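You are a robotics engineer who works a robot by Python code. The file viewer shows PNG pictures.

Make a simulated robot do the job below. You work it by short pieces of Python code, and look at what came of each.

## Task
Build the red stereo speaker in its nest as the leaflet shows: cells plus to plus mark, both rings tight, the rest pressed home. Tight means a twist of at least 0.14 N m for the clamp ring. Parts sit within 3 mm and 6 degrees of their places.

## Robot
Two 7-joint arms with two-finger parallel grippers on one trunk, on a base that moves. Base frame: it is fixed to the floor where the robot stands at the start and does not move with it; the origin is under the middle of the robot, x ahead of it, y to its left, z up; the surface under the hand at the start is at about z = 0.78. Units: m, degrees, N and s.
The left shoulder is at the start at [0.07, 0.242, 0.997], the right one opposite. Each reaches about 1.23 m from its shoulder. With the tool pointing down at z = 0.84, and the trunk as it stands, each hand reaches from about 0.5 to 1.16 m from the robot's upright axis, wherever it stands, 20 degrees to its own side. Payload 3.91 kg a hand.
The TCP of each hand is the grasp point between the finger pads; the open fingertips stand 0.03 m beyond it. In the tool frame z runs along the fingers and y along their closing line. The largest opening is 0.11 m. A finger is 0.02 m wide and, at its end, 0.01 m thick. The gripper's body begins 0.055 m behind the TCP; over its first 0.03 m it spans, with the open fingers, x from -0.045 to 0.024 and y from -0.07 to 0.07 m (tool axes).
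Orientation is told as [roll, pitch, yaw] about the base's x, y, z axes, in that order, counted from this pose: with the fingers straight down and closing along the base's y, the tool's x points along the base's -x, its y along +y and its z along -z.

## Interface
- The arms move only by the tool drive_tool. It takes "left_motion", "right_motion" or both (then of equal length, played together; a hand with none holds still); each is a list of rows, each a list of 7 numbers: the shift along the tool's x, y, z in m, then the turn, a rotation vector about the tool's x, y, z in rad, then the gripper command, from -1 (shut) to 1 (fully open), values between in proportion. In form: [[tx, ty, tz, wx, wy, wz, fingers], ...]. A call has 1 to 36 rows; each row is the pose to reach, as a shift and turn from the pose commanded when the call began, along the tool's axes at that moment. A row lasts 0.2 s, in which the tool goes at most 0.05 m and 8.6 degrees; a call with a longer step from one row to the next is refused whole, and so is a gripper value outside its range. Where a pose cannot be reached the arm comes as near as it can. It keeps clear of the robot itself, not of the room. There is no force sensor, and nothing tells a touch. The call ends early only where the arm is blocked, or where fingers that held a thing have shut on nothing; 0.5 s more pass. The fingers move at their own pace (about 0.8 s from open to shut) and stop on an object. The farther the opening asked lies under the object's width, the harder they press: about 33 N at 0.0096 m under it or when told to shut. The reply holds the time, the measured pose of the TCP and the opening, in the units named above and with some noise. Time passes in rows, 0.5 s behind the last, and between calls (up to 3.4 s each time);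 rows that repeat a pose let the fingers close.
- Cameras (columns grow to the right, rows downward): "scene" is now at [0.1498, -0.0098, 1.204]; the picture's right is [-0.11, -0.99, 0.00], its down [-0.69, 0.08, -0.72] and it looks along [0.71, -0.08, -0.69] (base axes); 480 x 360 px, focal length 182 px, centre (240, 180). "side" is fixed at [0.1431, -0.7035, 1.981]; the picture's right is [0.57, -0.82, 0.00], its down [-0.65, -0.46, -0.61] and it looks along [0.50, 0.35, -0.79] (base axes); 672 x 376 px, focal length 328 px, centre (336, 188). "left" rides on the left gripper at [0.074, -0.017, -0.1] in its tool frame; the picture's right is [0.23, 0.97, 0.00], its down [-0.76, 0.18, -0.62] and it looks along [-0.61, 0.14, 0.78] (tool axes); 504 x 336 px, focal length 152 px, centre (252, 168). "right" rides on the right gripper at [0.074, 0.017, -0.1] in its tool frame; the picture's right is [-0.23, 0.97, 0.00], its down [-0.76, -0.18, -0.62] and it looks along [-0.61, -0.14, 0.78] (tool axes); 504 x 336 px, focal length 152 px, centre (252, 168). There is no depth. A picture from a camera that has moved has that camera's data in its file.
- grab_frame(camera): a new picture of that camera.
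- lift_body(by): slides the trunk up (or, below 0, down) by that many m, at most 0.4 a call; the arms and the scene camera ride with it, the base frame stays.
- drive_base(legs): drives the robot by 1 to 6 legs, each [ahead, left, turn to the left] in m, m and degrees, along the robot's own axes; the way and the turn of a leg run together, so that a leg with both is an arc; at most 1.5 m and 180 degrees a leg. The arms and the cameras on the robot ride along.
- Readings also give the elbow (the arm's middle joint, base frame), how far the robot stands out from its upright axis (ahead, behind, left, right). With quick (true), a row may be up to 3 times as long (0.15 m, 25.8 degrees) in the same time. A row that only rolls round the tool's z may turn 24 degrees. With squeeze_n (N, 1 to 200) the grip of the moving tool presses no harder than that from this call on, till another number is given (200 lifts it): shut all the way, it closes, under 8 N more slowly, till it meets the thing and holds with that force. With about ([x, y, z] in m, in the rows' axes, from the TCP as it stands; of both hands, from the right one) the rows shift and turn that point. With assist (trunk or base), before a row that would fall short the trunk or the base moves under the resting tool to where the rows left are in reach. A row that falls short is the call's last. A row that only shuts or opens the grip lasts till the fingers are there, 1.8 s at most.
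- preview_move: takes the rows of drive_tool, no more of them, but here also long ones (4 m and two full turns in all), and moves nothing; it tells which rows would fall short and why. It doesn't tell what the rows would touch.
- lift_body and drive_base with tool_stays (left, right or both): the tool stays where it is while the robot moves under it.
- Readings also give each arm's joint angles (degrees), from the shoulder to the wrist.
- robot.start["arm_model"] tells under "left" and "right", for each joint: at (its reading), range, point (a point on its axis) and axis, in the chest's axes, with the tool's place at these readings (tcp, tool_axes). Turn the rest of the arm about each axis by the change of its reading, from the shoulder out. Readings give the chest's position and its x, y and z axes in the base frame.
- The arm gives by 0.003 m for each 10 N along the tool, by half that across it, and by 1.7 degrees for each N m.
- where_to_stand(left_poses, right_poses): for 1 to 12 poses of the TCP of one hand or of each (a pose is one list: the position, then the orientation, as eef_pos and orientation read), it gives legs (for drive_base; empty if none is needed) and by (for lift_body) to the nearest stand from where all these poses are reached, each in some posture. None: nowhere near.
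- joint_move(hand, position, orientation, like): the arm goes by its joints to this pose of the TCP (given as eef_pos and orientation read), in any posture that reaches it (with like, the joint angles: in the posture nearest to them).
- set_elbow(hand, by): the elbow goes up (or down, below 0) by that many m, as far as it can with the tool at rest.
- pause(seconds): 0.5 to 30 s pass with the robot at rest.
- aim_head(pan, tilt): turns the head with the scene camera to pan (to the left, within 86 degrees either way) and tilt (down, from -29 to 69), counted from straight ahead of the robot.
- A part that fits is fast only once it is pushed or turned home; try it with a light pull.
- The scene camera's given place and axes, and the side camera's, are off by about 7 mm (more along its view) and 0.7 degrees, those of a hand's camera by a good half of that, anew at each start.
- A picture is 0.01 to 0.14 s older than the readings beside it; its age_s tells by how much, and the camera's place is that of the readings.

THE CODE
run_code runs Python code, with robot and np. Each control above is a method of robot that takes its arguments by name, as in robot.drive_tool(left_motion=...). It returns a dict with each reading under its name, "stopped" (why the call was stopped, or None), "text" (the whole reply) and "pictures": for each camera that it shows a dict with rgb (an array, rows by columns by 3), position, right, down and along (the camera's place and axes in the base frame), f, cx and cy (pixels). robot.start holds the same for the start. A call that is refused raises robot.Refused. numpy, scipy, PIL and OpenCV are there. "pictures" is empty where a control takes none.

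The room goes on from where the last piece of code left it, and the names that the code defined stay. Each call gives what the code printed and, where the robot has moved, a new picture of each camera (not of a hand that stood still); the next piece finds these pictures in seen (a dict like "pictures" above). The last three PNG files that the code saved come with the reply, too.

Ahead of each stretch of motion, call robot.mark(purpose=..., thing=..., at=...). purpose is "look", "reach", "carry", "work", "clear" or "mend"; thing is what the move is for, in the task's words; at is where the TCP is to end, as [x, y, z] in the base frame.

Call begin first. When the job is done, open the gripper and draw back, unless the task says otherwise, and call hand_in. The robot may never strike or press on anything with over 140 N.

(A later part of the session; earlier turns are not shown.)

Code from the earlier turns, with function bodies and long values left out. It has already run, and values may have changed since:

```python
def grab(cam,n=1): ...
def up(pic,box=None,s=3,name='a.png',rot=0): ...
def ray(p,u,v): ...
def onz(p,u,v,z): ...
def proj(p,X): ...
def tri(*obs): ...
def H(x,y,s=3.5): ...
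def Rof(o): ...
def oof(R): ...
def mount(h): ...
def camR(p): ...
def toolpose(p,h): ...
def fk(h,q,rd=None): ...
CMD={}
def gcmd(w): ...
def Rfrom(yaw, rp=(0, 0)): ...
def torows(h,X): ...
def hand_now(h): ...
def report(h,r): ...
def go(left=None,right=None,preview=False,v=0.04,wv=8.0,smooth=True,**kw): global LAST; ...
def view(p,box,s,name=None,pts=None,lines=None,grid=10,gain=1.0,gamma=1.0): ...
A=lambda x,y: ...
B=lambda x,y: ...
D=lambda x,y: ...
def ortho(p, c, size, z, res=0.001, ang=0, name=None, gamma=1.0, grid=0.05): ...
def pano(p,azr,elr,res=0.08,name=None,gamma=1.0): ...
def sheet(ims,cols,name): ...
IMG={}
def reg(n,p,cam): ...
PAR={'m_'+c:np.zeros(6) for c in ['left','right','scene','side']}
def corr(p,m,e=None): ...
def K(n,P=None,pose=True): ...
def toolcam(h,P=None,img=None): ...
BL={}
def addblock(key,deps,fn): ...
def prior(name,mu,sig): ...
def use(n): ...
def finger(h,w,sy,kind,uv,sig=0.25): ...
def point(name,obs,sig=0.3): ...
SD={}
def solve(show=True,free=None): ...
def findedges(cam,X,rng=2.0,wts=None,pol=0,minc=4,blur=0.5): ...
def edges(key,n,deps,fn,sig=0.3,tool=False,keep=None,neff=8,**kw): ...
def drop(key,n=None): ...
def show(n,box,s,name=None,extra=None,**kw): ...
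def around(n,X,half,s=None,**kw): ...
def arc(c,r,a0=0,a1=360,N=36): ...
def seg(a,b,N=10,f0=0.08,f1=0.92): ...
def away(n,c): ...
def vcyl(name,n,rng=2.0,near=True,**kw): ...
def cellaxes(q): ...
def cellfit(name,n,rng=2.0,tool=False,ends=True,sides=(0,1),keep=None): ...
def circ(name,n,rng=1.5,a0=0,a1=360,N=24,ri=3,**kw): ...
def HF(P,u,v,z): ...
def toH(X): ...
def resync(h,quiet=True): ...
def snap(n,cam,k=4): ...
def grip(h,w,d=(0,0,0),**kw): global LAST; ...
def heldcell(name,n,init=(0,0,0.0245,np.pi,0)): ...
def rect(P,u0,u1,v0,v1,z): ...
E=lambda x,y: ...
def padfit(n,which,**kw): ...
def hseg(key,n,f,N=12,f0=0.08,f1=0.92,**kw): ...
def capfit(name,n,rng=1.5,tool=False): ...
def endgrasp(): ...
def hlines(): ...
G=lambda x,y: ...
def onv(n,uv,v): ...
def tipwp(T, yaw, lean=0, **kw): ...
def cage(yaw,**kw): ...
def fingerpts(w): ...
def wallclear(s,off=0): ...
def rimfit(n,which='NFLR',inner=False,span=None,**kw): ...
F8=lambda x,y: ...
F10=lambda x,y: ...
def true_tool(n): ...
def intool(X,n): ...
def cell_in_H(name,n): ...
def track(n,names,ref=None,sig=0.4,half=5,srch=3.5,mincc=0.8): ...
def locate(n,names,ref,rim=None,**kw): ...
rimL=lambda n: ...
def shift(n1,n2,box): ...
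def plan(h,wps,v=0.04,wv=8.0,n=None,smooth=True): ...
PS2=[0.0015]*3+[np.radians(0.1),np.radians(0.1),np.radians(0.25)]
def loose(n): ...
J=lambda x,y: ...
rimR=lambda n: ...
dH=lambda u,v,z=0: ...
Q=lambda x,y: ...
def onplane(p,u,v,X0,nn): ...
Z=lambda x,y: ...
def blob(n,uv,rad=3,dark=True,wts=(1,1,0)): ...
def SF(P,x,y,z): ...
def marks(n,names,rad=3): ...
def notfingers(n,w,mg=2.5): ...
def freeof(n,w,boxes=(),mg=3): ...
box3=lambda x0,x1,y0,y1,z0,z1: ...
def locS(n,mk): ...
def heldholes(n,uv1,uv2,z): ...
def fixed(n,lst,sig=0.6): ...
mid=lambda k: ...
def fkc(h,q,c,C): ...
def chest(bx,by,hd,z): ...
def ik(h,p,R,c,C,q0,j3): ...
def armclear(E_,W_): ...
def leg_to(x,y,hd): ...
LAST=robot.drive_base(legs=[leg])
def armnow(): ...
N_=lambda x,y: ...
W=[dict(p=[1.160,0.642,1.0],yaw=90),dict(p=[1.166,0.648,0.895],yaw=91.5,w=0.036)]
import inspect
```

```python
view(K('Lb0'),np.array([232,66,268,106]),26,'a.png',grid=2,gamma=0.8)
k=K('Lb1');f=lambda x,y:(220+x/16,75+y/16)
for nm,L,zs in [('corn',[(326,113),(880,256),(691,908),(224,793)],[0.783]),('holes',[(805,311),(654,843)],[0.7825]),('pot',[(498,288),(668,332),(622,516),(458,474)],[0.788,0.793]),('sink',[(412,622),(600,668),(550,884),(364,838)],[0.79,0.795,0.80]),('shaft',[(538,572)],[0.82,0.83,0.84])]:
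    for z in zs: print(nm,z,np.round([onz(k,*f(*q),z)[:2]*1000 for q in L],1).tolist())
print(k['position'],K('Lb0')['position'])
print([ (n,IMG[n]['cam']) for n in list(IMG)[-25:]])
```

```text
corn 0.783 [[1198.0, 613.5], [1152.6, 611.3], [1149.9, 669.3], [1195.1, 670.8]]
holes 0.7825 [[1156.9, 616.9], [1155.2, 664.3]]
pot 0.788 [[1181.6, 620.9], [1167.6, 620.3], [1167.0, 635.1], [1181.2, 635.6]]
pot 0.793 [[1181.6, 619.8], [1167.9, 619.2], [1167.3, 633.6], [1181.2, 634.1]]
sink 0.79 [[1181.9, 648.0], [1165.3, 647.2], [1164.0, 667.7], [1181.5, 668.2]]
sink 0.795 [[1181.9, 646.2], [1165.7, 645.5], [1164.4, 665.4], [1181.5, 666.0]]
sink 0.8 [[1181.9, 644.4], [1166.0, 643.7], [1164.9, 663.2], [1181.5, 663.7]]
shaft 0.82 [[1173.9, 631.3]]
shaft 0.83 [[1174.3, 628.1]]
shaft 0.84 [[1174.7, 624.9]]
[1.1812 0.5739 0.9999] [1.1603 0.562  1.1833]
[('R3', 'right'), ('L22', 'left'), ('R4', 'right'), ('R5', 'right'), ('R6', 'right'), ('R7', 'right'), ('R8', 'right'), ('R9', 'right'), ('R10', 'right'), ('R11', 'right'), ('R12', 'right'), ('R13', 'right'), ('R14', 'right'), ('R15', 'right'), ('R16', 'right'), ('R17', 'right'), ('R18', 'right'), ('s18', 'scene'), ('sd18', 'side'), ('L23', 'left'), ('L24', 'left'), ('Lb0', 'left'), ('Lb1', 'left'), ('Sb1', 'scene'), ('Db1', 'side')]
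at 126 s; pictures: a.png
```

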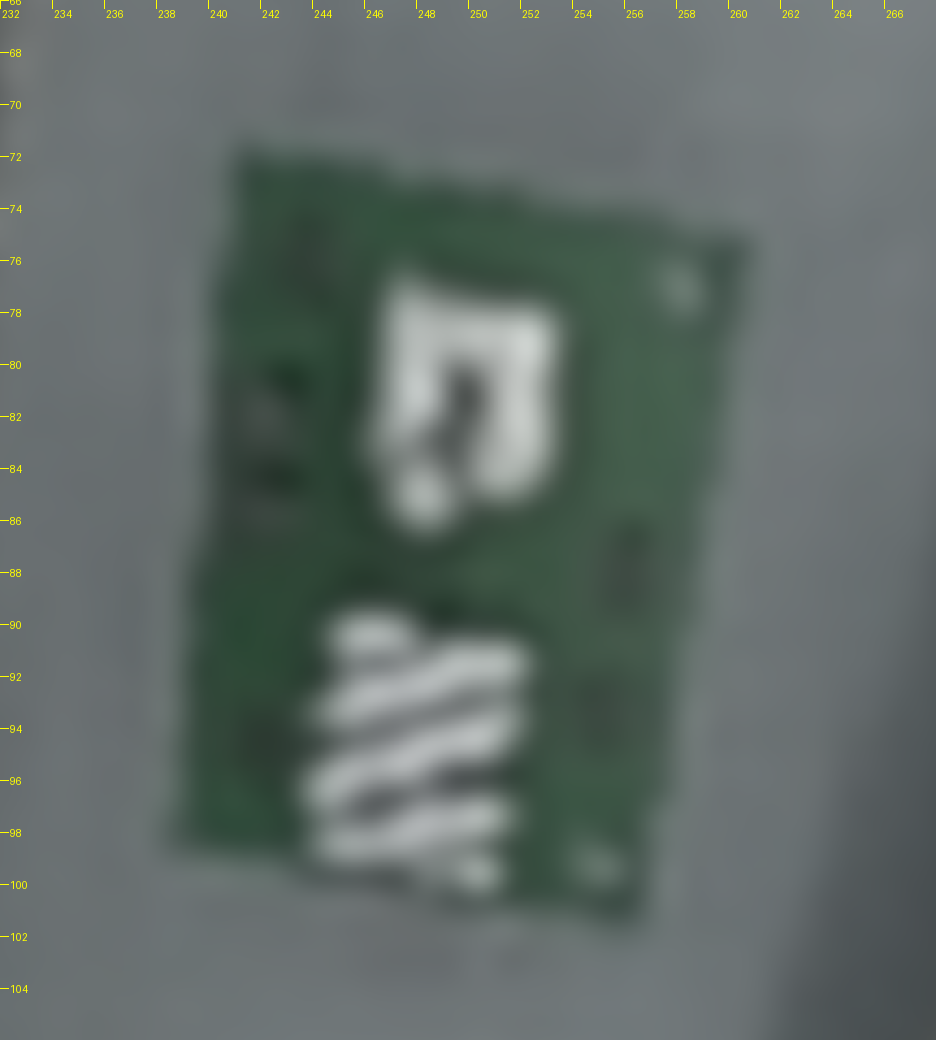

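```python
k0=K('Lb0');f0=lambda x,y:(232+x/26,66+y/26)
for nm,L,zs in [('corn',[(232,142),(755,234),(645,930),(162,852)],[0.783]),('holes',[(680,288),(600,866)],[0.7825]),('pot',[(388,282),(560,308),(542,502),(368,474)],[0.788,0.793]),('sink',[(328,612),(530,642),(510,892),(298,862)],[0.79,0.795,0.80]),('shaft',[(422,492)],[0.82,0.83,0.84])]:
    for z in zs: print(nm,z,np.round([onz(k0,*f0(*q),z)[:2]*1000 for q in L],1).tolist())
print([(n,IMG[n]['cam'],np.round(K(n)['position'],2).tolist()) for n in IMG])
```

```text
corn 0.783 [[1197.8, 612.7], [1152.1, 610.2], [1149.1, 668.3], [1195.8, 671.0]]
holes 0.7825 [[1157.6, 615.6], [1154.6, 663.7]]
pot 0.788 [[1182.5, 619.5], [1167.5, 618.4], [1166.0, 633.5], [1181.7, 634.5]]
pot 0.793 [[1182.2, 618.8], [1167.4, 617.7], [1166.0, 632.6], [1181.4, 633.5]]
sink 0.79 [[1183.2, 645.8], [1164.8, 644.4], [1162.5, 665.8], [1182.5, 667.3]]
sink 0.795 [[1182.9, 644.7], [1164.8, 643.4], [1162.4, 664.4], [1182.2, 666.0]]
sink 0.8 [[1182.6, 643.6], [1164.7, 642.3], [1162.4, 663.1], [1181.9, 664.6]]
shaft 0.82 [[1175.4, 629.0]]
shaft 0.83 [[1174.9, 627.1]]
shaft 0.84 [[1174.5, 625.3]]
[('l0', 'left', [0.68, 0.34, 1.18]), ('l1', 'left', [0.68, 0.35, 1.18]), ('L2', 'left', [0.86, 0.36, 1.0]), ('r0', 'right', [0.74, -0.33, 1.14]), ('r1', 'right', [0.74, -0.33, 1.14]), ('R1', 'right', [0.67, -0.27, 0.98]), ('R2', 'right', [0.8, -0.81, 1.05]), ('s0', 'scene', [0.15, -0.01, 1.21]), ('s1', 'scene', [0.24, -0.26, 1.21]), ('s3', 'scene', [0.24, -0.26, 1.33]), ('sd', 'side', [0.14, -0.71, 1.99]), ('L3', 'left', [0.86, 0.37, 0.92]), ('L4', 'left', [1.12, 0.41, 1.2]), ('L5', 'left', [0.7, -0.18, 0.99]), ('s5', 'scene', [0.25, -0.26, 1.33]), ('sd5', 'side', [0.14, -0.71, 1.99]), ('L6', 'left', [0.82, -0.24, 0.96]), ('L7', 'left', [0.78, -0.21, 0.96]),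 ('L8', 'left', [0.77, -0.18, 0.96]), ('L9', 'left', [0.84, -0.17, 0.87]), ('L10', 'left', [0.69, -0.14, 0.98]), ('L11', 'left', [0.69, -0.14, 0.95]), ('L12', 'left', [0.69, -0.14, 0.94]), ('L13', 'left', [0.69, -0.14, 0.93]), ('L14', 'left', [0.69, -0.14, 0.94]), ('L15', 'left', [0.78, 0.5, 0.96]), ('L16', 'left', [0.78, 0.49, 0.92]), ('L17', 'left', [0.78, 0.49, 0.92]), ('L18', 'left', [0.71, -0.35, 0.98]), ('L19', 'left', [0.71, -0.35, 0.95]), ('L20', 'left', [0.71, -0.35, 0.93]), ('L21', 'left', [0.71, -0.35, 0.93]), ('R3', 'right', [0.84, -0.81, 0.96]), ('L22', 'left', [0.73, 0.1, 1.13]), ('R4', 'right', [0.84, -0.81, 0.91]), ('R5', 'right', [0.85, -0.81, 0.91]), ('R6', 'right', [0.63, -0.22, 0.97]), ('R7', 'right', [0.63, -0.22, 0.96]), ('R8', 'right', [0.63, -0.22, 0.95]), ('R9', 'right', [0.63, -0.22, 0.95]), ('R10', 'right', [0.63, -0.22, 0.95]), ('R11', 'right', [0.63, -0.22, 0.95]), ('R12', 'right', [0.63, -0.22, 0.95]), ('R13', 'right', [0.63, -0.22, 0.95]), ('R14', 'right', [0.63, -0.22, 0.95]), ('R15', 'right', [0.63, -0.22, 0.95]), ('R16', 'right', [0.63, -0.22, 0.95]), ('R17', 'right', [0.63, -0.22, 0.95]), ('R18', 'right', [0.68, -0.69, 1.04]), ('s18', 'scene', [0.24, -0.26, 1.33]), ('sd18', 'side', [0.14, -0.71, 1.99]), ('L23', 'left', [1.02, 0.53, 1.47]), ('L24', 'left', [1.16, 0.56, 1.18]), ('Lb0', 'left', [1.16, 0.56, 1.18]), ('Lb1', 'left', [1.18, 0.57, 1.0]), ('Sb1', 'scene', [0.43, 0.67, 1.67]), ('Db1', 'side', [0.14, -0.71, 1.99])]
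at 126 s; pictures: none, as the robot has not moved
```

```python
print([np.round(onz(k,*f(*q),0.789)*1000,1) for q in [(352,405),(338,500)]])
t,R=true_tool('Lb1');off=t-CMD['left']['p'];print('off',off*1000)
Rg=Rfrom(92.6,(0,-3.5));tip=np.array([1.1734,0.6552,0.7875]);T=tip-0.03*Rg[:,2]-off;print(T)
go(left=[dict(p=T+[-0.001,0,0.035],yaw=92.6,rp=(0,-3.5),w=0.028,v=0.025),dict(p=T,v=0.014)]);armnow()
snap('Lb2','left',8)
view(K('Lb2'),np.array([190,70,310,200]),8,'a.png',grid=5,gamma=0.75)
```

```text
[array([1190.9,  632.5,  789. ]), array([1190.4,  640.1,  789. ])]
off [1.6242 1.4402 0.4885]
[1.1699 0.6538 0.817 ]
left tcp [1.1718 0.655  0.817 ] err mm [1.8 1.2 0. ] read err [ 1.2 -1.6 -1.2] rot err [0.21 0.25 0.09] yaw 92.6 w 0.03 
   q [75.5, 63.5, -123.8, 93.6, -107.9, 44.0, 3.8] elbow [1.1049, 0.9982, 1.3729] t 127.4
clear (leaflet, wall, post) mm [28. 28.  2.]
at 127 s; pictures: scene, left, side, a.png
```

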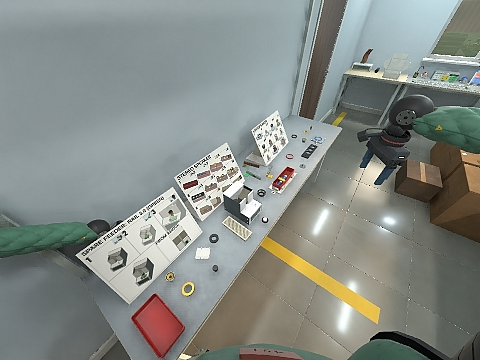

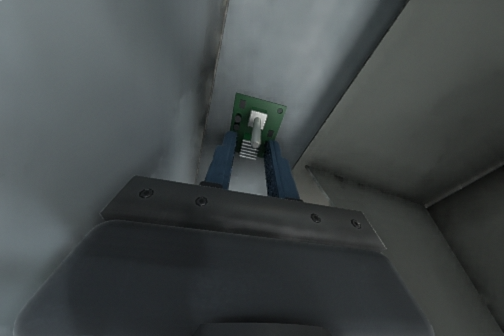

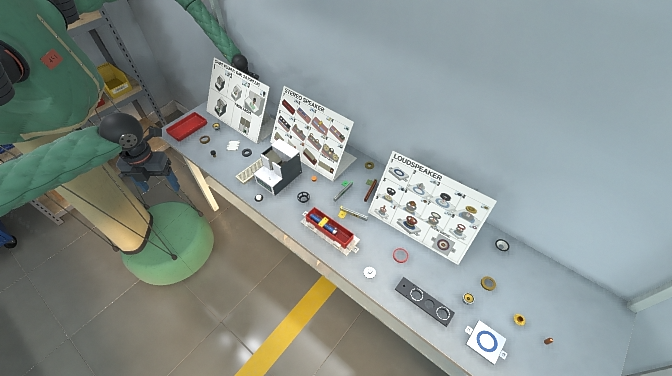

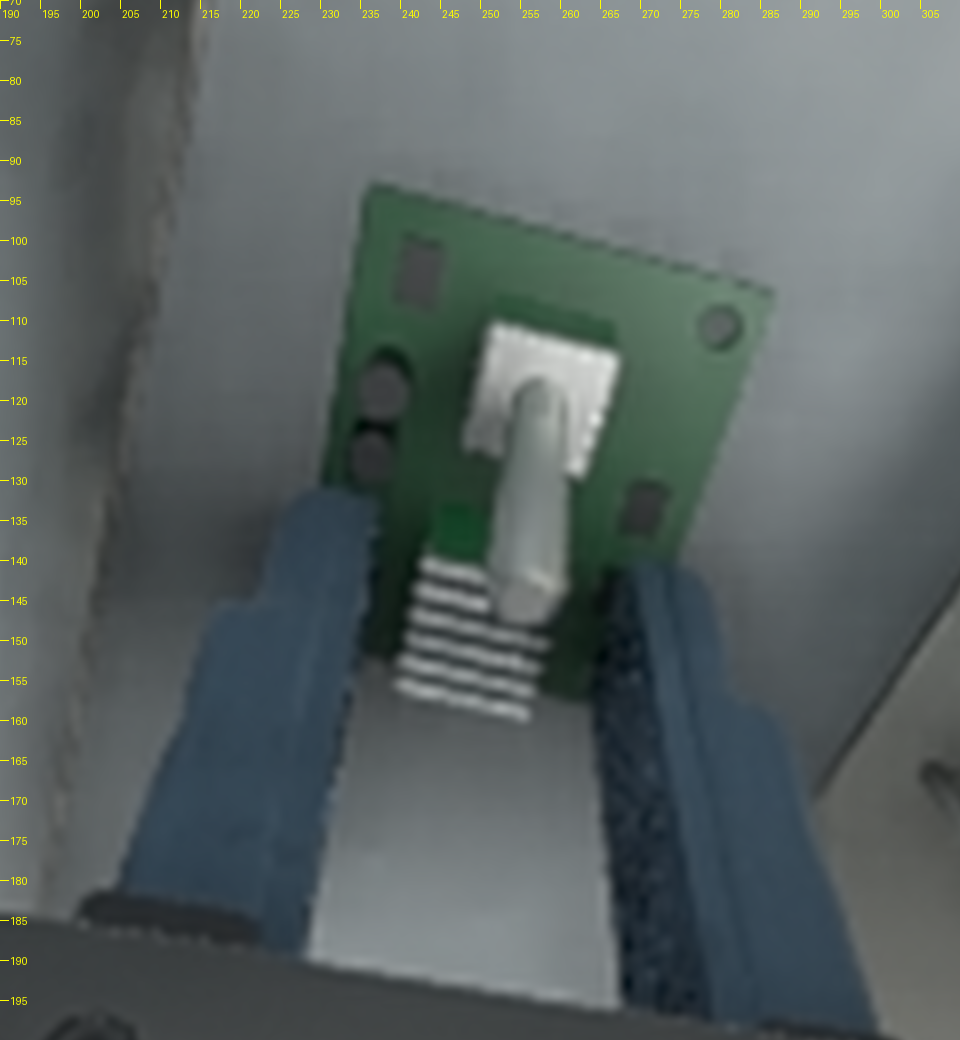

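```python
print(PS2)
view(K('Lb2'),np.array([225,88,291,164]),14,'a.png',grid=5,gamma=0.7)
```

```text
[0.0015, 0.0015, 0.0015, np.float64(0.0017453292519943296), np.float64(0.0017453292519943296), np.float64(0.004363323129985824)]
at 127 s; pictures: a.png
```

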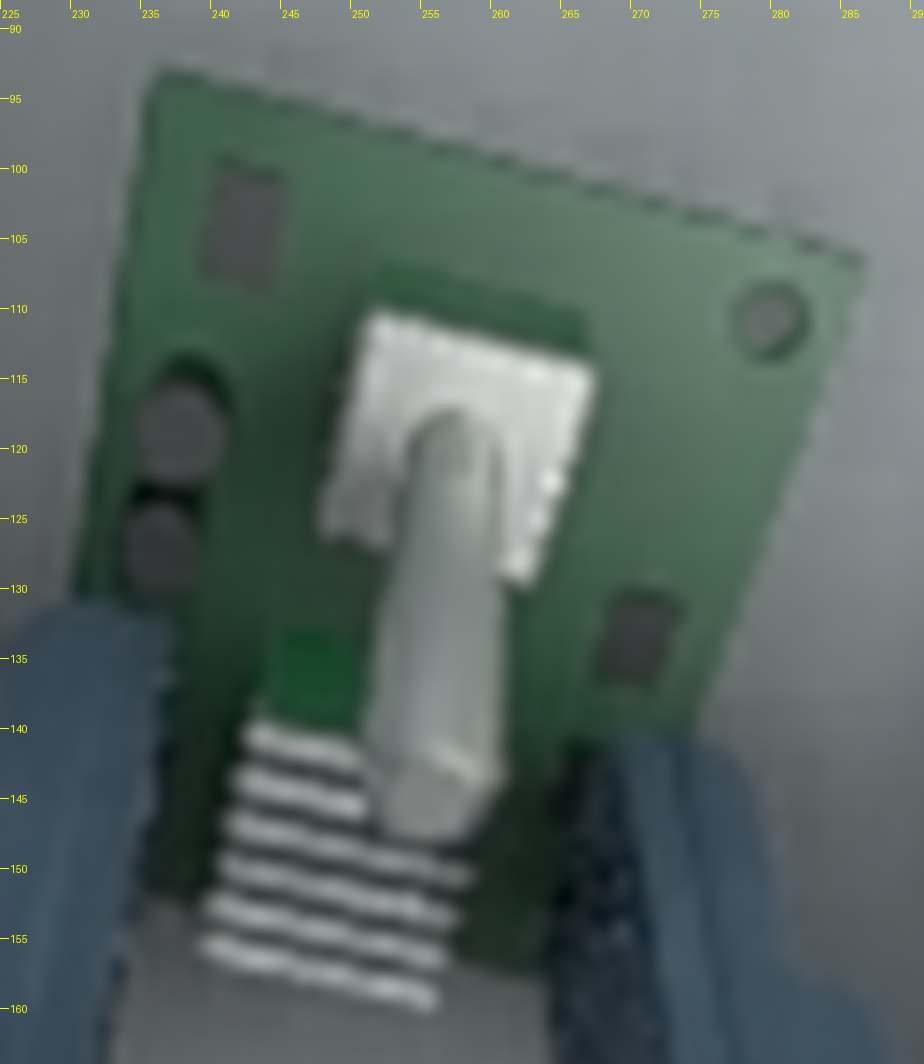

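```python
PAR['B']=np.array([1.174,0.641,0.783,np.radians(2.5)])
PAR['Bd']=np.array([0.029,0.0228,0.024,0.018, 0.014,0.007,0.009, -0.005,-0.023,0.008,0.014, 0.05])  # hl,hw,hole u,hole v, pot u,half,h, sink u0,u1,hw,h, shaft h
def BF(P,q):
    b=P['B'];a=b[3];q=np.asarray(q,float);return b[:3]+q@np.array([[np.sin(a),-np.cos(a),0],[np.cos(a),np.sin(a),0],[0,0,1]])
def Bpts(P):
    d=P['Bd'];return dict(c0=(d[0],d[1],0),c1=(d[0],-d[1],0),c2=(-d[0],-d[1],0),c3=(-d[0],d[1],0),h0=(d[2],-d[3],-0.0003),h1=(-d[2],-d[3],-0.0003),
      p0=(d[4]+d[5],d[5],d[6]),p1=(d[4]+d[5],-d[5],d[6]),p2=(d[4]-d[5],-d[5],d[6]),p3=(d[4]-d[5],d[5],d[6]),q0=(d[4]+d[5],d[5],0),q1=(d[4]+d[5],-d[5],0),
      s0=(d[7],d[9],d[10]),s1=(d[7],-d[9],d[10]),s2=(d[8],-d[9],d[10]),s3=(d[8],d[9],d[10]),t0=(d[7],d[9],0),sh=(d[4],0,d[11]))
f2=lambda x,y:(225+x/14,88+y/14)
OB={'Lb0':{n:f0(*q) for n,q in dict(c0=(232,146),c1=(755,238),c2=(645,930),c3=(162,852),h0=(680,288),h1=(600,866),sh=(422,492)).items()},
 'Lb1':{n:f(*q) for n,q in dict(c0=(326,117),c1=(880,260),c2=(691,908),c3=(224,793),h0=(805,311),h1=(654,843),p0=(498,288),p1=(668,332),p2=(622,516),p3=(458,474),s0=(412,622),s1=(600,668),s2=(550,884),s3=(364,838),sh=(538,578)).items()},
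 'Lb2':{n:f2(*q) for n,q in dict(c0=(152,68),c1=(868,260),h0=(770,322),p0=(368,308),p1=(597,367),p2=(530,592),p3=(316,536),q0=(380,258),q1=(588,314),s0=(248,718),s2=(436,1013),s3=(200,953),t0=(274,620),sh=(428,803)).items()}}
for n,o in OB.items():
    loose(n);addblock(('B',n),use(n)+['B','Bd'],lambda P,n=n,o=o:(proj(K(n,P),BF(P,[Bpts(P)[k] for k in o]))-np.array(list(o.values())))/0.3)
prior('Bd',PAR['Bd'],[.002,.002,.0003,.002]+[.01]*8)
solve(False,free=['B','Bd','e_Lb0','e_Lb1','e_Lb2'])
print(PAR['B'][:3],np.degrees(PAR['B'][3]),SD['B']);print(np.round(PAR['Bd']*1000,1),np.round(SD['Bd']*1000,1))
for n in OB: print(n,np.round(PAR['e_'+n][:3]*1000,1),np.round(BL[('B',n)][1](PAR),1).ravel())
d=PAR['Bd'];print('sink foot centre in tool',intool(BF(PAR,[(d[7]+d[8])/2,0,0]),'Lb2')*1000)
print('pins',toH(PAR['bpin1'])*1000,toH(PAR['bpin2'])*1000)
```

```text
[1.1741 0.6416 0.782 ] 2.702062127726127 [0.0009 0.0011 0.0024 0.0038]
[ 29.   22.8  24.   18.   14.8   7.1  10.8  -3.9 -23.4   8.5  14.5  53.5] [0.3 0.3 0.2 0.3 0.3 0.1 0.7 0.3 0.6 0.2 0.8 0.9]
Lb0 [ 0.1  0.6 -0.2] [-0.2 -0.4 -0.7 -0.1 -0.8  0.1  0.8 -0.3  0.7  0.7 -0.2  0.1  0.2  0. ]
Lb1 [ 0.4 -0.2  0.8] [ 0.4 -0.7 -0.2 -0.4 -0.  -0.6 -0.4  0.4 -0.2 -0.6  0.4  0.2 -0.9  0.5  0.1  0.7  0.4 -0.1 -0.3 -0.1 -0.8  0.3  1.2  0.7  0.6 -0.5  0.4 -0.1 -0.5
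  0.1]
Lb2 [-0.6 -0.5 -0.6] [-0.3  0.3  0.6  0.7 -0.3  0.  -0.2  0.7  0.2  0.9  0.6 -1.2  0.  -0.7 -0.6 -0.4  1.3 -0.2  0.9 -0.4 -0.8 -0.7 -0.4  1.  -0.2 -0.1 -0.6 -0.1]
sink foot centre in tool [-0.562  -0.3116 34.4028]
pins [ 46.966  -17.5403   9.1615] [ 94.8383 -18.088    8.3991]
at 127 s; pictures: none, as the robot has not moved
```

```python
grip('left',0.0,(0,0,-0.0012))
snap('Lb3','left',8)
wv_=[v for k_,v in LAST.items() if 'left' in k_ and ('open' in k_ or 'width' in k_)];print(wv_, [k_ for k_ in LAST])
view(K('Lb3'),np.array([215,88,301,174]),11,'a.png',grid=5,gamma=0.7)
if 0.011<wv_[0]<0.02:
    robot.mark(purpose='carry',thing='board',at=[0.693,-0.332,0.836])
    go(left=[dict(p=[1.166,0.652,0.86],v=0.02),dict(p=[1.159,0.642,1.0],yaw=90,rp=(0,-3)),dict(p=[1.148,0.636,1.125],yaw=86,rp=(0,0))]);armnow()
    snap('Lb4','left',8);view(K('Lb4'),np.array([215,88,301,174]),11,'b.png',grid=5,gamma=0.7)
```

```text
left tcp [1.1702 0.6543 0.8173] err mm [0.3 0.5 1.6] read err [ 0.9 -1.1 -0.1] rot err [0.16 0.33 0.1 ] yaw 92.6 w 0.0155 
   q [75.4, 63.5, -123.7, 93.5, -107.8, 44.0, 3.7] elbow [1.1068, 0.9991, 1.372] t 128.2
[0.0155] ['stopped', 'text', 'time_s', 'left_eef_pos', 'left_orientation', 'left_width', 'left_joint angles', 'left_elbow', 'right_eef_pos', 'right_orientation', 'right_width', 'right_joint angles', 'right_elbow', "left joints allow a turn about the tool's z of", 'trunk travel left (down, up)', 'robot x, y, heading', 'stands out', 'chest position', 'chest axes', 'head pan, tilt', 'pictures']
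left tcp [1.1481 0.6364 1.1231] err mm [ 0.1  0.4 -1.9] read err [-0.2 -0.5 -2. ] rot err [ 0.14 -0.11  0.35] yaw 86.0 w 0.0154 
   q [97.4, 78.0, -114.8, 113.9, -96.2, 73.2, -7.3] elbow [1.0763, 1.1163, 1.4637] t 131.4
clear (leaflet, wall, post) mm [233.  40.  17.]
at 131 s; pictures: scene, left, side, a.png, b.png
```

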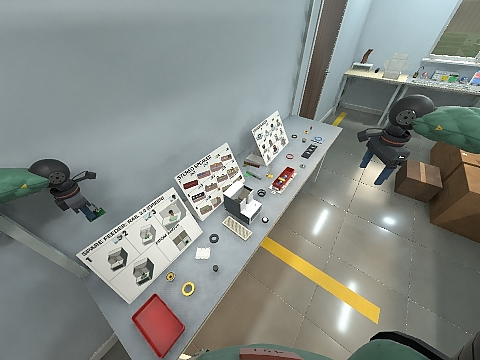

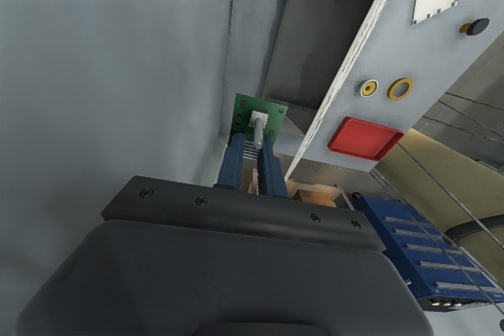

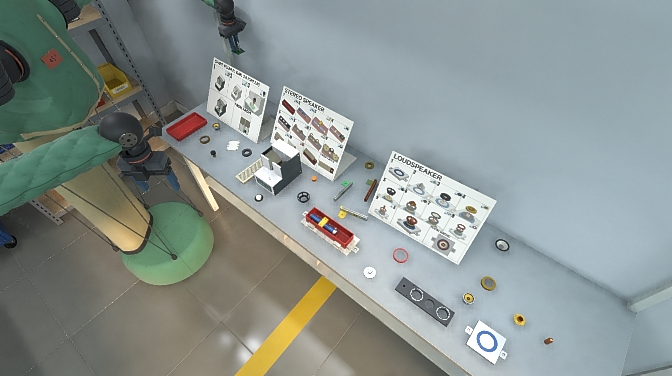

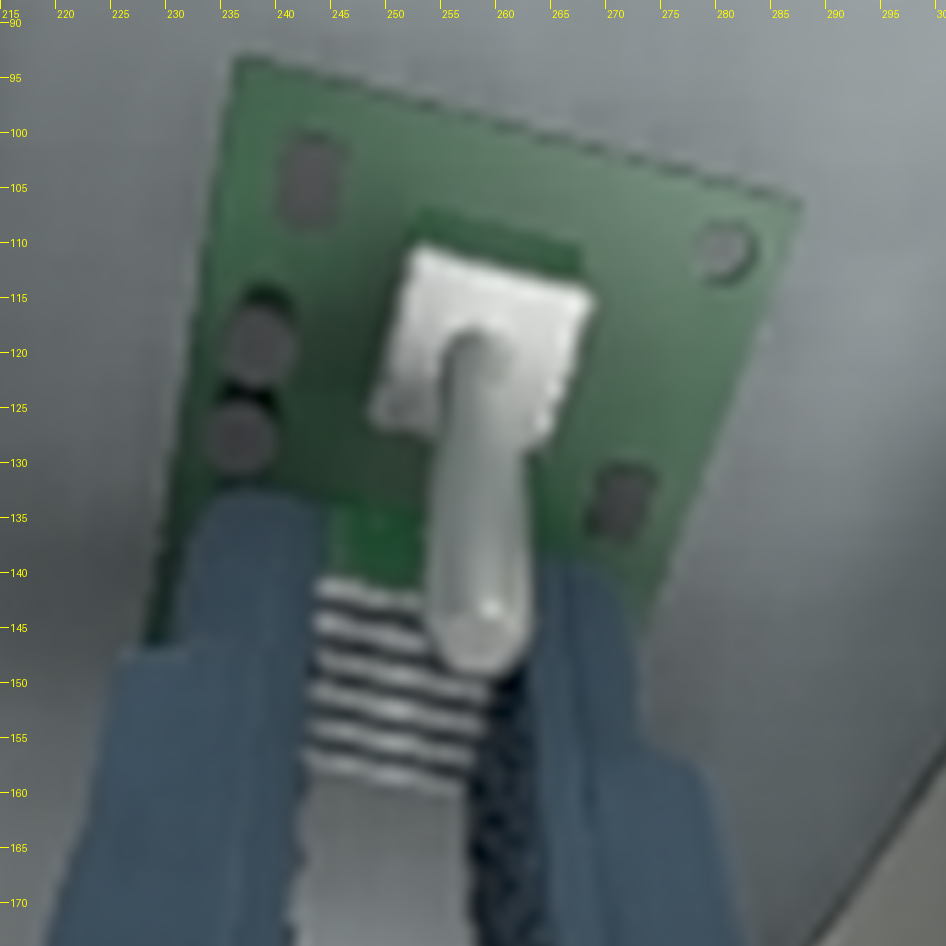

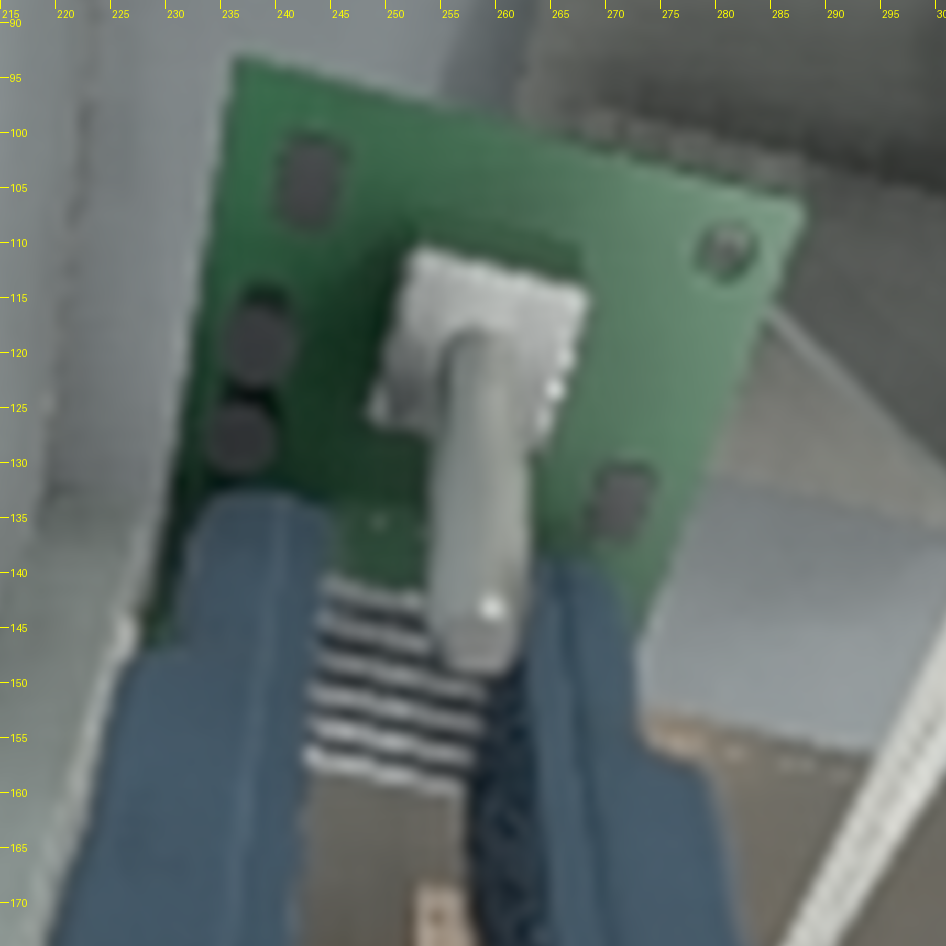

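```python
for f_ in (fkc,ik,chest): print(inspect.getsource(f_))
print(LAST['text'])
for h in ('left','right'): print([j['range'] for j in robot.start['arm_model'][h]['joints']] if 'joints' in robot.start['arm_model'][h] else robot.start['arm_model'][h])
print(leg_to(0.08,-0.10,0))
```

```text
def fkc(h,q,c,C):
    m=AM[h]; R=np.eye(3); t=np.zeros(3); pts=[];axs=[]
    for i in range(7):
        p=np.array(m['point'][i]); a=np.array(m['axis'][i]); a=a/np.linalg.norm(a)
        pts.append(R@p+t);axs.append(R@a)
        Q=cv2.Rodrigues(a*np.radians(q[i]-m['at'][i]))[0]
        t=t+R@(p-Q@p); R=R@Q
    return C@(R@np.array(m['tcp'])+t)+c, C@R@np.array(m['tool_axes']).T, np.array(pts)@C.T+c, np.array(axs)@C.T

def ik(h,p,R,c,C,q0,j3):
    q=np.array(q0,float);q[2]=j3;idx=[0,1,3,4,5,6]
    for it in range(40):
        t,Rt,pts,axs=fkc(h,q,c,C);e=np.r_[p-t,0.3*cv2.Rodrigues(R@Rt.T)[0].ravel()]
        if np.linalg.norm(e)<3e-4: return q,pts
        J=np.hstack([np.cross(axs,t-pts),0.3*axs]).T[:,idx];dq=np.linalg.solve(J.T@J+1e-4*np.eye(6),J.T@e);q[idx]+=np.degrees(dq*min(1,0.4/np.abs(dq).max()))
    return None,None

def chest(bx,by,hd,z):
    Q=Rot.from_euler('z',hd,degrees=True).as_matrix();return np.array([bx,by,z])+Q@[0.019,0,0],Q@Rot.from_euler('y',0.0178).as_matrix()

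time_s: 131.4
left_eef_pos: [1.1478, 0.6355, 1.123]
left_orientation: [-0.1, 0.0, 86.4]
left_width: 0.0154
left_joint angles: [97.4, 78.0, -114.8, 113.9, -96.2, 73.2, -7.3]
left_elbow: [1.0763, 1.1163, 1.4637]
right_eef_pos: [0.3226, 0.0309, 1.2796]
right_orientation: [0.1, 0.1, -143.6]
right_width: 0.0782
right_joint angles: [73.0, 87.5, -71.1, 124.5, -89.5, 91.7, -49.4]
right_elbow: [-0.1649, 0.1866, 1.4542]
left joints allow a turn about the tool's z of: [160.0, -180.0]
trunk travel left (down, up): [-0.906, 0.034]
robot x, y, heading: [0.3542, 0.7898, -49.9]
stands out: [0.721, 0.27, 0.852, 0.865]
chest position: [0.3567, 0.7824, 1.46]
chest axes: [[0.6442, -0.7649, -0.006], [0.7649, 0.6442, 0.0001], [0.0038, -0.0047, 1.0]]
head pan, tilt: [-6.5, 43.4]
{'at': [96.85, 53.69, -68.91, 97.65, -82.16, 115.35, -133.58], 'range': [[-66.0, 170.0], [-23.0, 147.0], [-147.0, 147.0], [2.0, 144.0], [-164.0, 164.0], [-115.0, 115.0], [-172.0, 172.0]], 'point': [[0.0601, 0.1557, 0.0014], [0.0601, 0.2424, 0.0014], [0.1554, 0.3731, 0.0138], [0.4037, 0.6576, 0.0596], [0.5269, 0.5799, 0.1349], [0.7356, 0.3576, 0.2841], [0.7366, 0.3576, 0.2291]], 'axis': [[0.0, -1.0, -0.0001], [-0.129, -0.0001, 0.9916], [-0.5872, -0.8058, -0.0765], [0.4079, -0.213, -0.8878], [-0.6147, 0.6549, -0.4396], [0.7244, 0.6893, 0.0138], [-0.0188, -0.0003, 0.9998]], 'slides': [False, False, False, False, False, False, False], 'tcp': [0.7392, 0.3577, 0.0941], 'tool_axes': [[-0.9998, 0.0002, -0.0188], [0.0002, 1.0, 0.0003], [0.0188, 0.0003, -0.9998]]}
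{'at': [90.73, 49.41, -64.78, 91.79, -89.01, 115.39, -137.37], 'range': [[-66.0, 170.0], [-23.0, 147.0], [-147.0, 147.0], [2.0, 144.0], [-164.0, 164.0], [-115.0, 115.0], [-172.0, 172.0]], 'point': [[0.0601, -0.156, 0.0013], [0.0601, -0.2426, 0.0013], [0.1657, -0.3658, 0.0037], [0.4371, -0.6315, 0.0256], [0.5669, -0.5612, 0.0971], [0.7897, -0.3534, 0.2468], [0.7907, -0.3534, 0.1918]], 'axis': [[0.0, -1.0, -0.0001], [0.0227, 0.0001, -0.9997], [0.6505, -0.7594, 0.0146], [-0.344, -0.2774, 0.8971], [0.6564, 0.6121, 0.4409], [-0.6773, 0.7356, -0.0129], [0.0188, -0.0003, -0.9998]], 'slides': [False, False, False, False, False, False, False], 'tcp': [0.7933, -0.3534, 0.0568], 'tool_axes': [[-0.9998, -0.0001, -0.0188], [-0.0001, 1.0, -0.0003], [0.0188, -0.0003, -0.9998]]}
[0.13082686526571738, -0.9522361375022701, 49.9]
at 131 s; pictures: none, as the robot has not moved
```

```python
for cz in (1.46,1.3,1.15):
    c,C=chest(0.08,-0.10,0,cz);print('chest',cz)
    for h,nm,p,yaw,j7 in [('left','board',(0.693,-0.332,0.836),86,-50),('right','baf pick',(0.654,-0.737,0.815),-94,-50),('right','baf place',(0.697,-0.275,0.867),-274,160),('right','ringR',(0.854,-0.899,0.815),-45,-90),('left','drvL',(0.862,0.595,0.83),86,-90)]:
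        for j3 in (-70,-95):
            q,pts=ik(h,np.array(p),Rfrom(yaw,(0,0)),c,C,[70,60,j3,90,-90,80,j7],j3)
            print('  ',nm,None if q is None else (np.round(q).tolist(),np.round(pts[3],2).tolist()))
```

```text
chest 1.46
   board ([36.0, 2.0, -70.0, 82.0, -146.0, 93.0, -26.0], [0.49, 0.12, 1.03])
   board ([55.0, 4.0, -95.0, 82.0, -124.0, 79.0, -11.0], [0.6, 0.15, 1.14])
   baf pick ([32.0, 73.0, -70.0, 91.0, -109.0, 54.0, -65.0], [0.27, -0.85, 1.3])
   baf pick ([52.0, 74.0, -95.0, 92.0, -105.0, 49.0, -62.0], [0.3, -0.85, 1.34])
   baf place ([38.0, 43.0, -70.0, 108.0, -130.0, 84.0, 154.0], [0.42, -0.69, 1.14])
   baf place ([58.0, 45.0, -95.0, 108.0, -122.0, 71.0, 163.0], [0.5, -0.7, 1.24])
   ringR ([49.0, 53.0, -70.0, 41.0, -96.0, 63.0, -150.0], [0.43, -0.75, 1.24])
   ringR ([59.0, 54.0, -95.0, 41.0, -79.0, 56.0, -150.0], [0.46, -0.76, 1.28])
   drvL ([48.0, 55.0, -70.0, 58.0, -102.0, 64.0, -93.0], [0.41, 0.57, 1.24])
   drvL ([61.0, 56.0, -95.0, 58.0, -88.0, 56.0, -92.0], [0.44, 0.57, 1.3])
chest 1.3
   board ([45.0, 3.0, -70.0, 94.0, -136.0, 105.0, -18.0], [0.55, 0.14, 0.93])
   board ([68.0, 6.0, -95.0, 94.0, -113.0, 85.0, -4.0], [0.66, 0.16, 1.09])
   baf pick ([41.0, 83.0, -70.0, 104.0, -103.0, 64.0, -63.0], [0.23, -0.88, 1.24])
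   baf pick ([64.0, 84.0, -95.0, 104.0, -101.0, 61.0, -62.0], [0.24, -0.88, 1.26])
   baf place ([50.0, 47.0, -70.0, 119.0, -119.0, 92.0, 160.0], [0.46, -0.72, 1.05])
   baf place ([70.0, 49.0, -95.0, 119.0, -112.0, 79.0, 166.0], [0.52, -0.73, 1.17])
   ringR ([56.0, 64.0, -70.0, 60.0, -97.0, 73.0, -141.0], [0.38, -0.81, 1.16])
   ringR ([70.0, 65.0, -95.0, 60.0, -86.0, 66.0, -141.0], [0.4, -0.82, 1.21])
   drvL ([56.0, 65.0, -70.0, 73.0, -100.0, 74.0, -87.0], [0.38, 0.62, 1.16])
   drvL ([72.0, 66.0, -95.0, 73.0, -91.0, 67.0, -86.0], [0.4, 0.62, 1.22])
chest 1.15
   board ([58.0, 3.0, -70.0, 100.0, -121.0, 111.0, -9.0], [0.62, 0.14, 0.87])
   board ([82.0, 6.0, -95.0, 100.0, -99.0, 86.0, 0.0], [0.69, 0.17, 1.07])
   baf pick ([54.0, 90.0, -70.0, 111.0, -96.0, 75.0, -64.0], [0.19, -0.88, 1.14])
   baf pick ([79.0, 90.0, -95.0, 111.0, -96.0, 75.0, -64.0], [0.19, -0.88, 1.14])
   baf place ([64.0, 49.0, -70.0, 125.0, -105.0, 99.0, 165.0], [0.5, -0.73, 0.99])
   baf place ([85.0, 51.0, -95.0, 125.0, -98.0, 84.0, 168.0], [0.52, -0.74, 1.11])
   ringR ([65.0, 70.0, -70.0, 68.0, -96.0, 83.0, -138.0], [0.36, -0.84, 1.07])
   ringR ([82.0, 71.0, -95.0, 68.0, -88.0, 77.0, -137.0], [0.37, -0.84, 1.12])
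   drvL ([65.0, 70.0, -70.0, 80.0, -98.0, 85.0, -85.0], [0.37, 0.64, 1.07])
   drvL ([84.0, 70.0, -95.0, 80.0, -90.0, 78.0, -84.0], [0.37, 0.64, 1.12])
at 131 s; pictures: none, as the robot has not moved
```

```python
k=K('Sb1')
for uv in [(395,191),(421,203),(430,220),(479,245)]: print(uv,np.round(onz(k,*uv,0),2))
view(k,np.array([330,40,480,260]),5,'a.png')
```

```text
(395, 191) [-0.32 -1.69  0.  ]
(421, 203) [-0.58 -1.63  0.  ]
(430, 220) [-0.64 -1.4   0.  ]
(479, 245) [-1.01 -1.29  0.  ]
at 131 s; pictures: a.png
```

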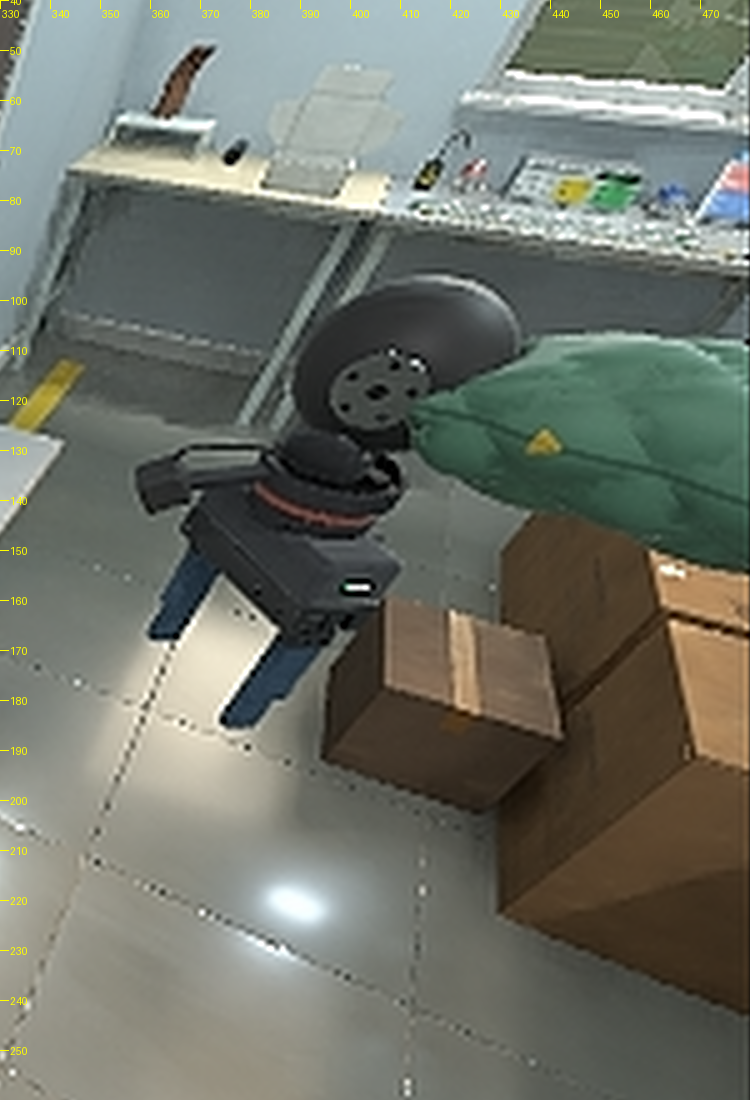

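```python
robot.mark(purpose='carry',thing='board',at=[0.693,-0.332,0.836])
LAST=robot.drive_base(legs=[leg_to(0.08,-0.10,0)]);print(LAST['text'])
CMD['left']['yaw']+=50;CMD['right']['yaw']+=50
resync('left');resync('right');print(CMD['left'],CMD['right'])
snap('Lb5','left',8);snap('Rb5','right',8)
print(shift('Lb4','Lb5',(238,100,272,132)))
```

```text
time_s: 137.1
left_eef_pos: [0.7125, 0.397, 1.1237]
left_orientation: [-0.1, -0.1, 134.8]
left_width: 0.0154
left_joint angles: [97.5, 78.1, -114.8, 113.9, -96.2, 73.1, -7.3]
left_elbow: [0.3061, 0.6646, 1.4649]
right_eef_pos: [0.6159, -0.6254, 1.2795]
right_orientation: [0.0, 0.4, -95.3]
right_width: 0.0782
right_joint angles: [73.1, 87.5, -71.0, 124.5, -89.5, 91.7, -49.3]
right_elbow: [0.1765, -0.8833, 1.4522]
trunk travel left (down, up): [-0.905, 0.035]
robot x, y, heading: [0.066, -0.0954, -1.8]
stands out: [0.721, 0.27, 0.849, 0.868]
chest position: [0.0786, -0.0986, 1.4608]
chest axes: [[0.9996, -0.0265, -0.0062], [0.0265, 0.9996, 0.0018], [0.0061, -0.0019, 1.0]]
head pan, tilt: [-6.5, 43.4]
cut short: leg 1
{'p': array([0.7127, 0.3979, 1.1249]), 'R': array([[ 0.7027, -0.7115, -0.0003],
       [-0.7114, -0.7027,  0.0053],
       [-0.004 , -0.0036, -1.    ]]), 'yaw': np.float64(134.64647529545317), 'rp': array([0.3049, 0.015 ]), 'w': 0.0} {'p': array([ 0.6152, -0.6241,  1.2786]), 'R': array([[ 0.0929,  0.9957, -0.001 ],
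       [ 0.9957, -0.0929,  0.0043],
       [ 0.0042, -0.0014, -1.    ]]), 'yaw': np.float64(-95.33228494180406), 'rp': array([0.2483, 0.0565]), 'w': 0.07800000000000001}
(-0.46, 0.27, 0.89)
at 137 s; pictures: scene, right, left, side
```

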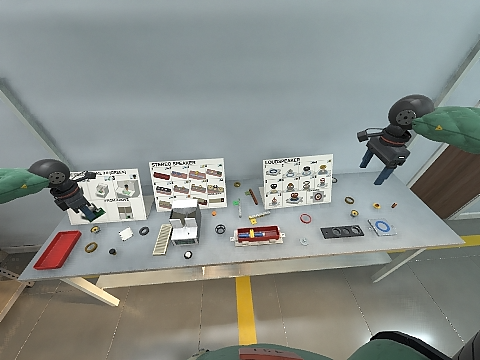

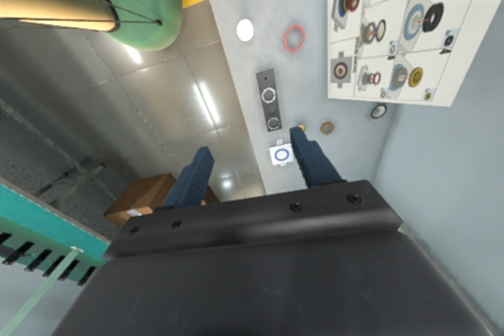

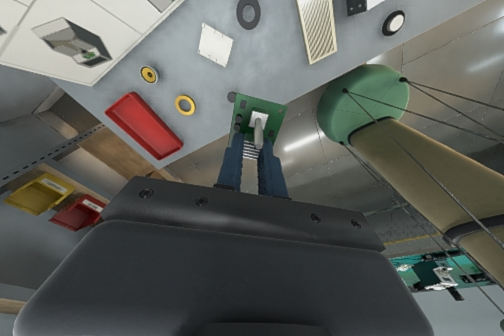

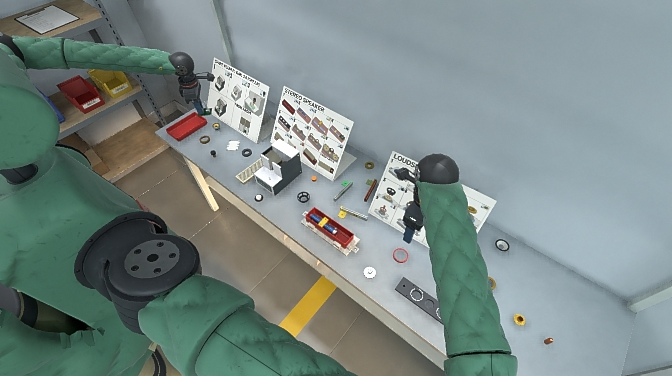

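```python
T=HF(PAR,0.0571,0,0);T[2]=0.880;print(T)
W=[dict(p=[0.695,-0.04,1.01],yaw=103,rp=(0,0)),dict(p=T+[0,0.01,0.03],yaw=86.1),dict(p=T,v=0.02)]
go(left=W,preview=True)
go(left=W)
snap('Lb6','left',8)
view(K('Lb6'),np.array([190,50,330,200]),7,'a.png',gamma=0.75,lines=hlines())
```

```text
[ 0.6928 -0.3316  0.88  ]
23 rows: every row is in reach
left tcp [ 0.694  -0.3307  0.8795] err mm [ 1.2  0.9 -0.5] read err [1.  0.6 0.1] rot err [-0.13 -0.08 -0.02] yaw 86.1 w 0.0154 
   q [73.7, 2.9, -113.5, 85.9, -106.6, 65.1, -2.3] elbow [0.6629, 0.1237, 1.2914] t 142.7
at 143 s; pictures: scene, left, side, a.png
```

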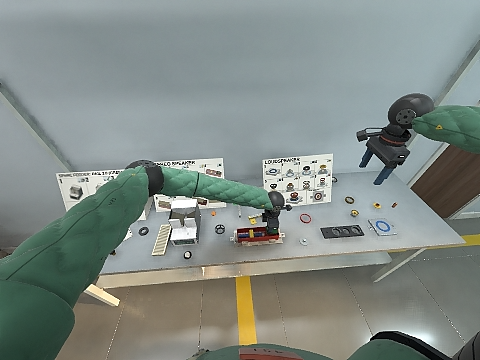

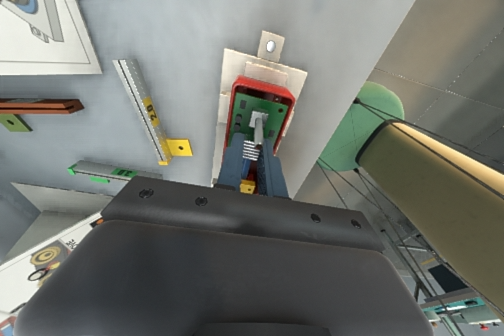

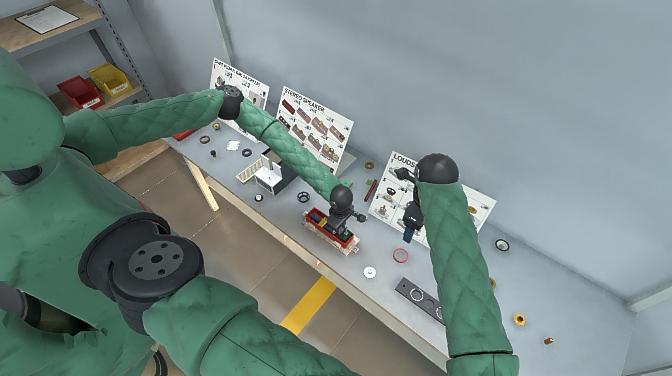

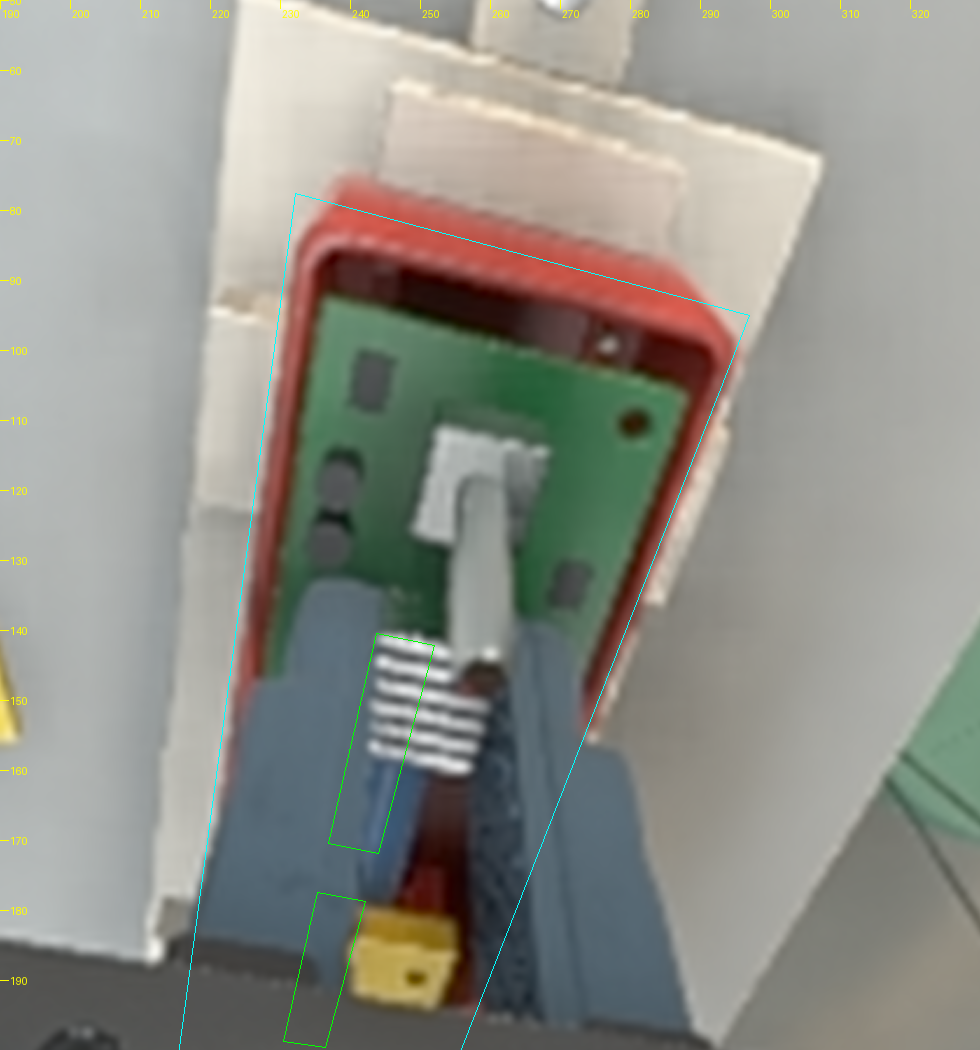

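```python
sheet([view(K('Lb6'),np.array([220,72,300,166]),11,grid=5,gamma=0.75),around('L19',HF(PAR,0.075,0,0.01),45,s=11,gamma=0.7)],2,'a.png')
```

```text
at 143 s; pictures: a.png
```

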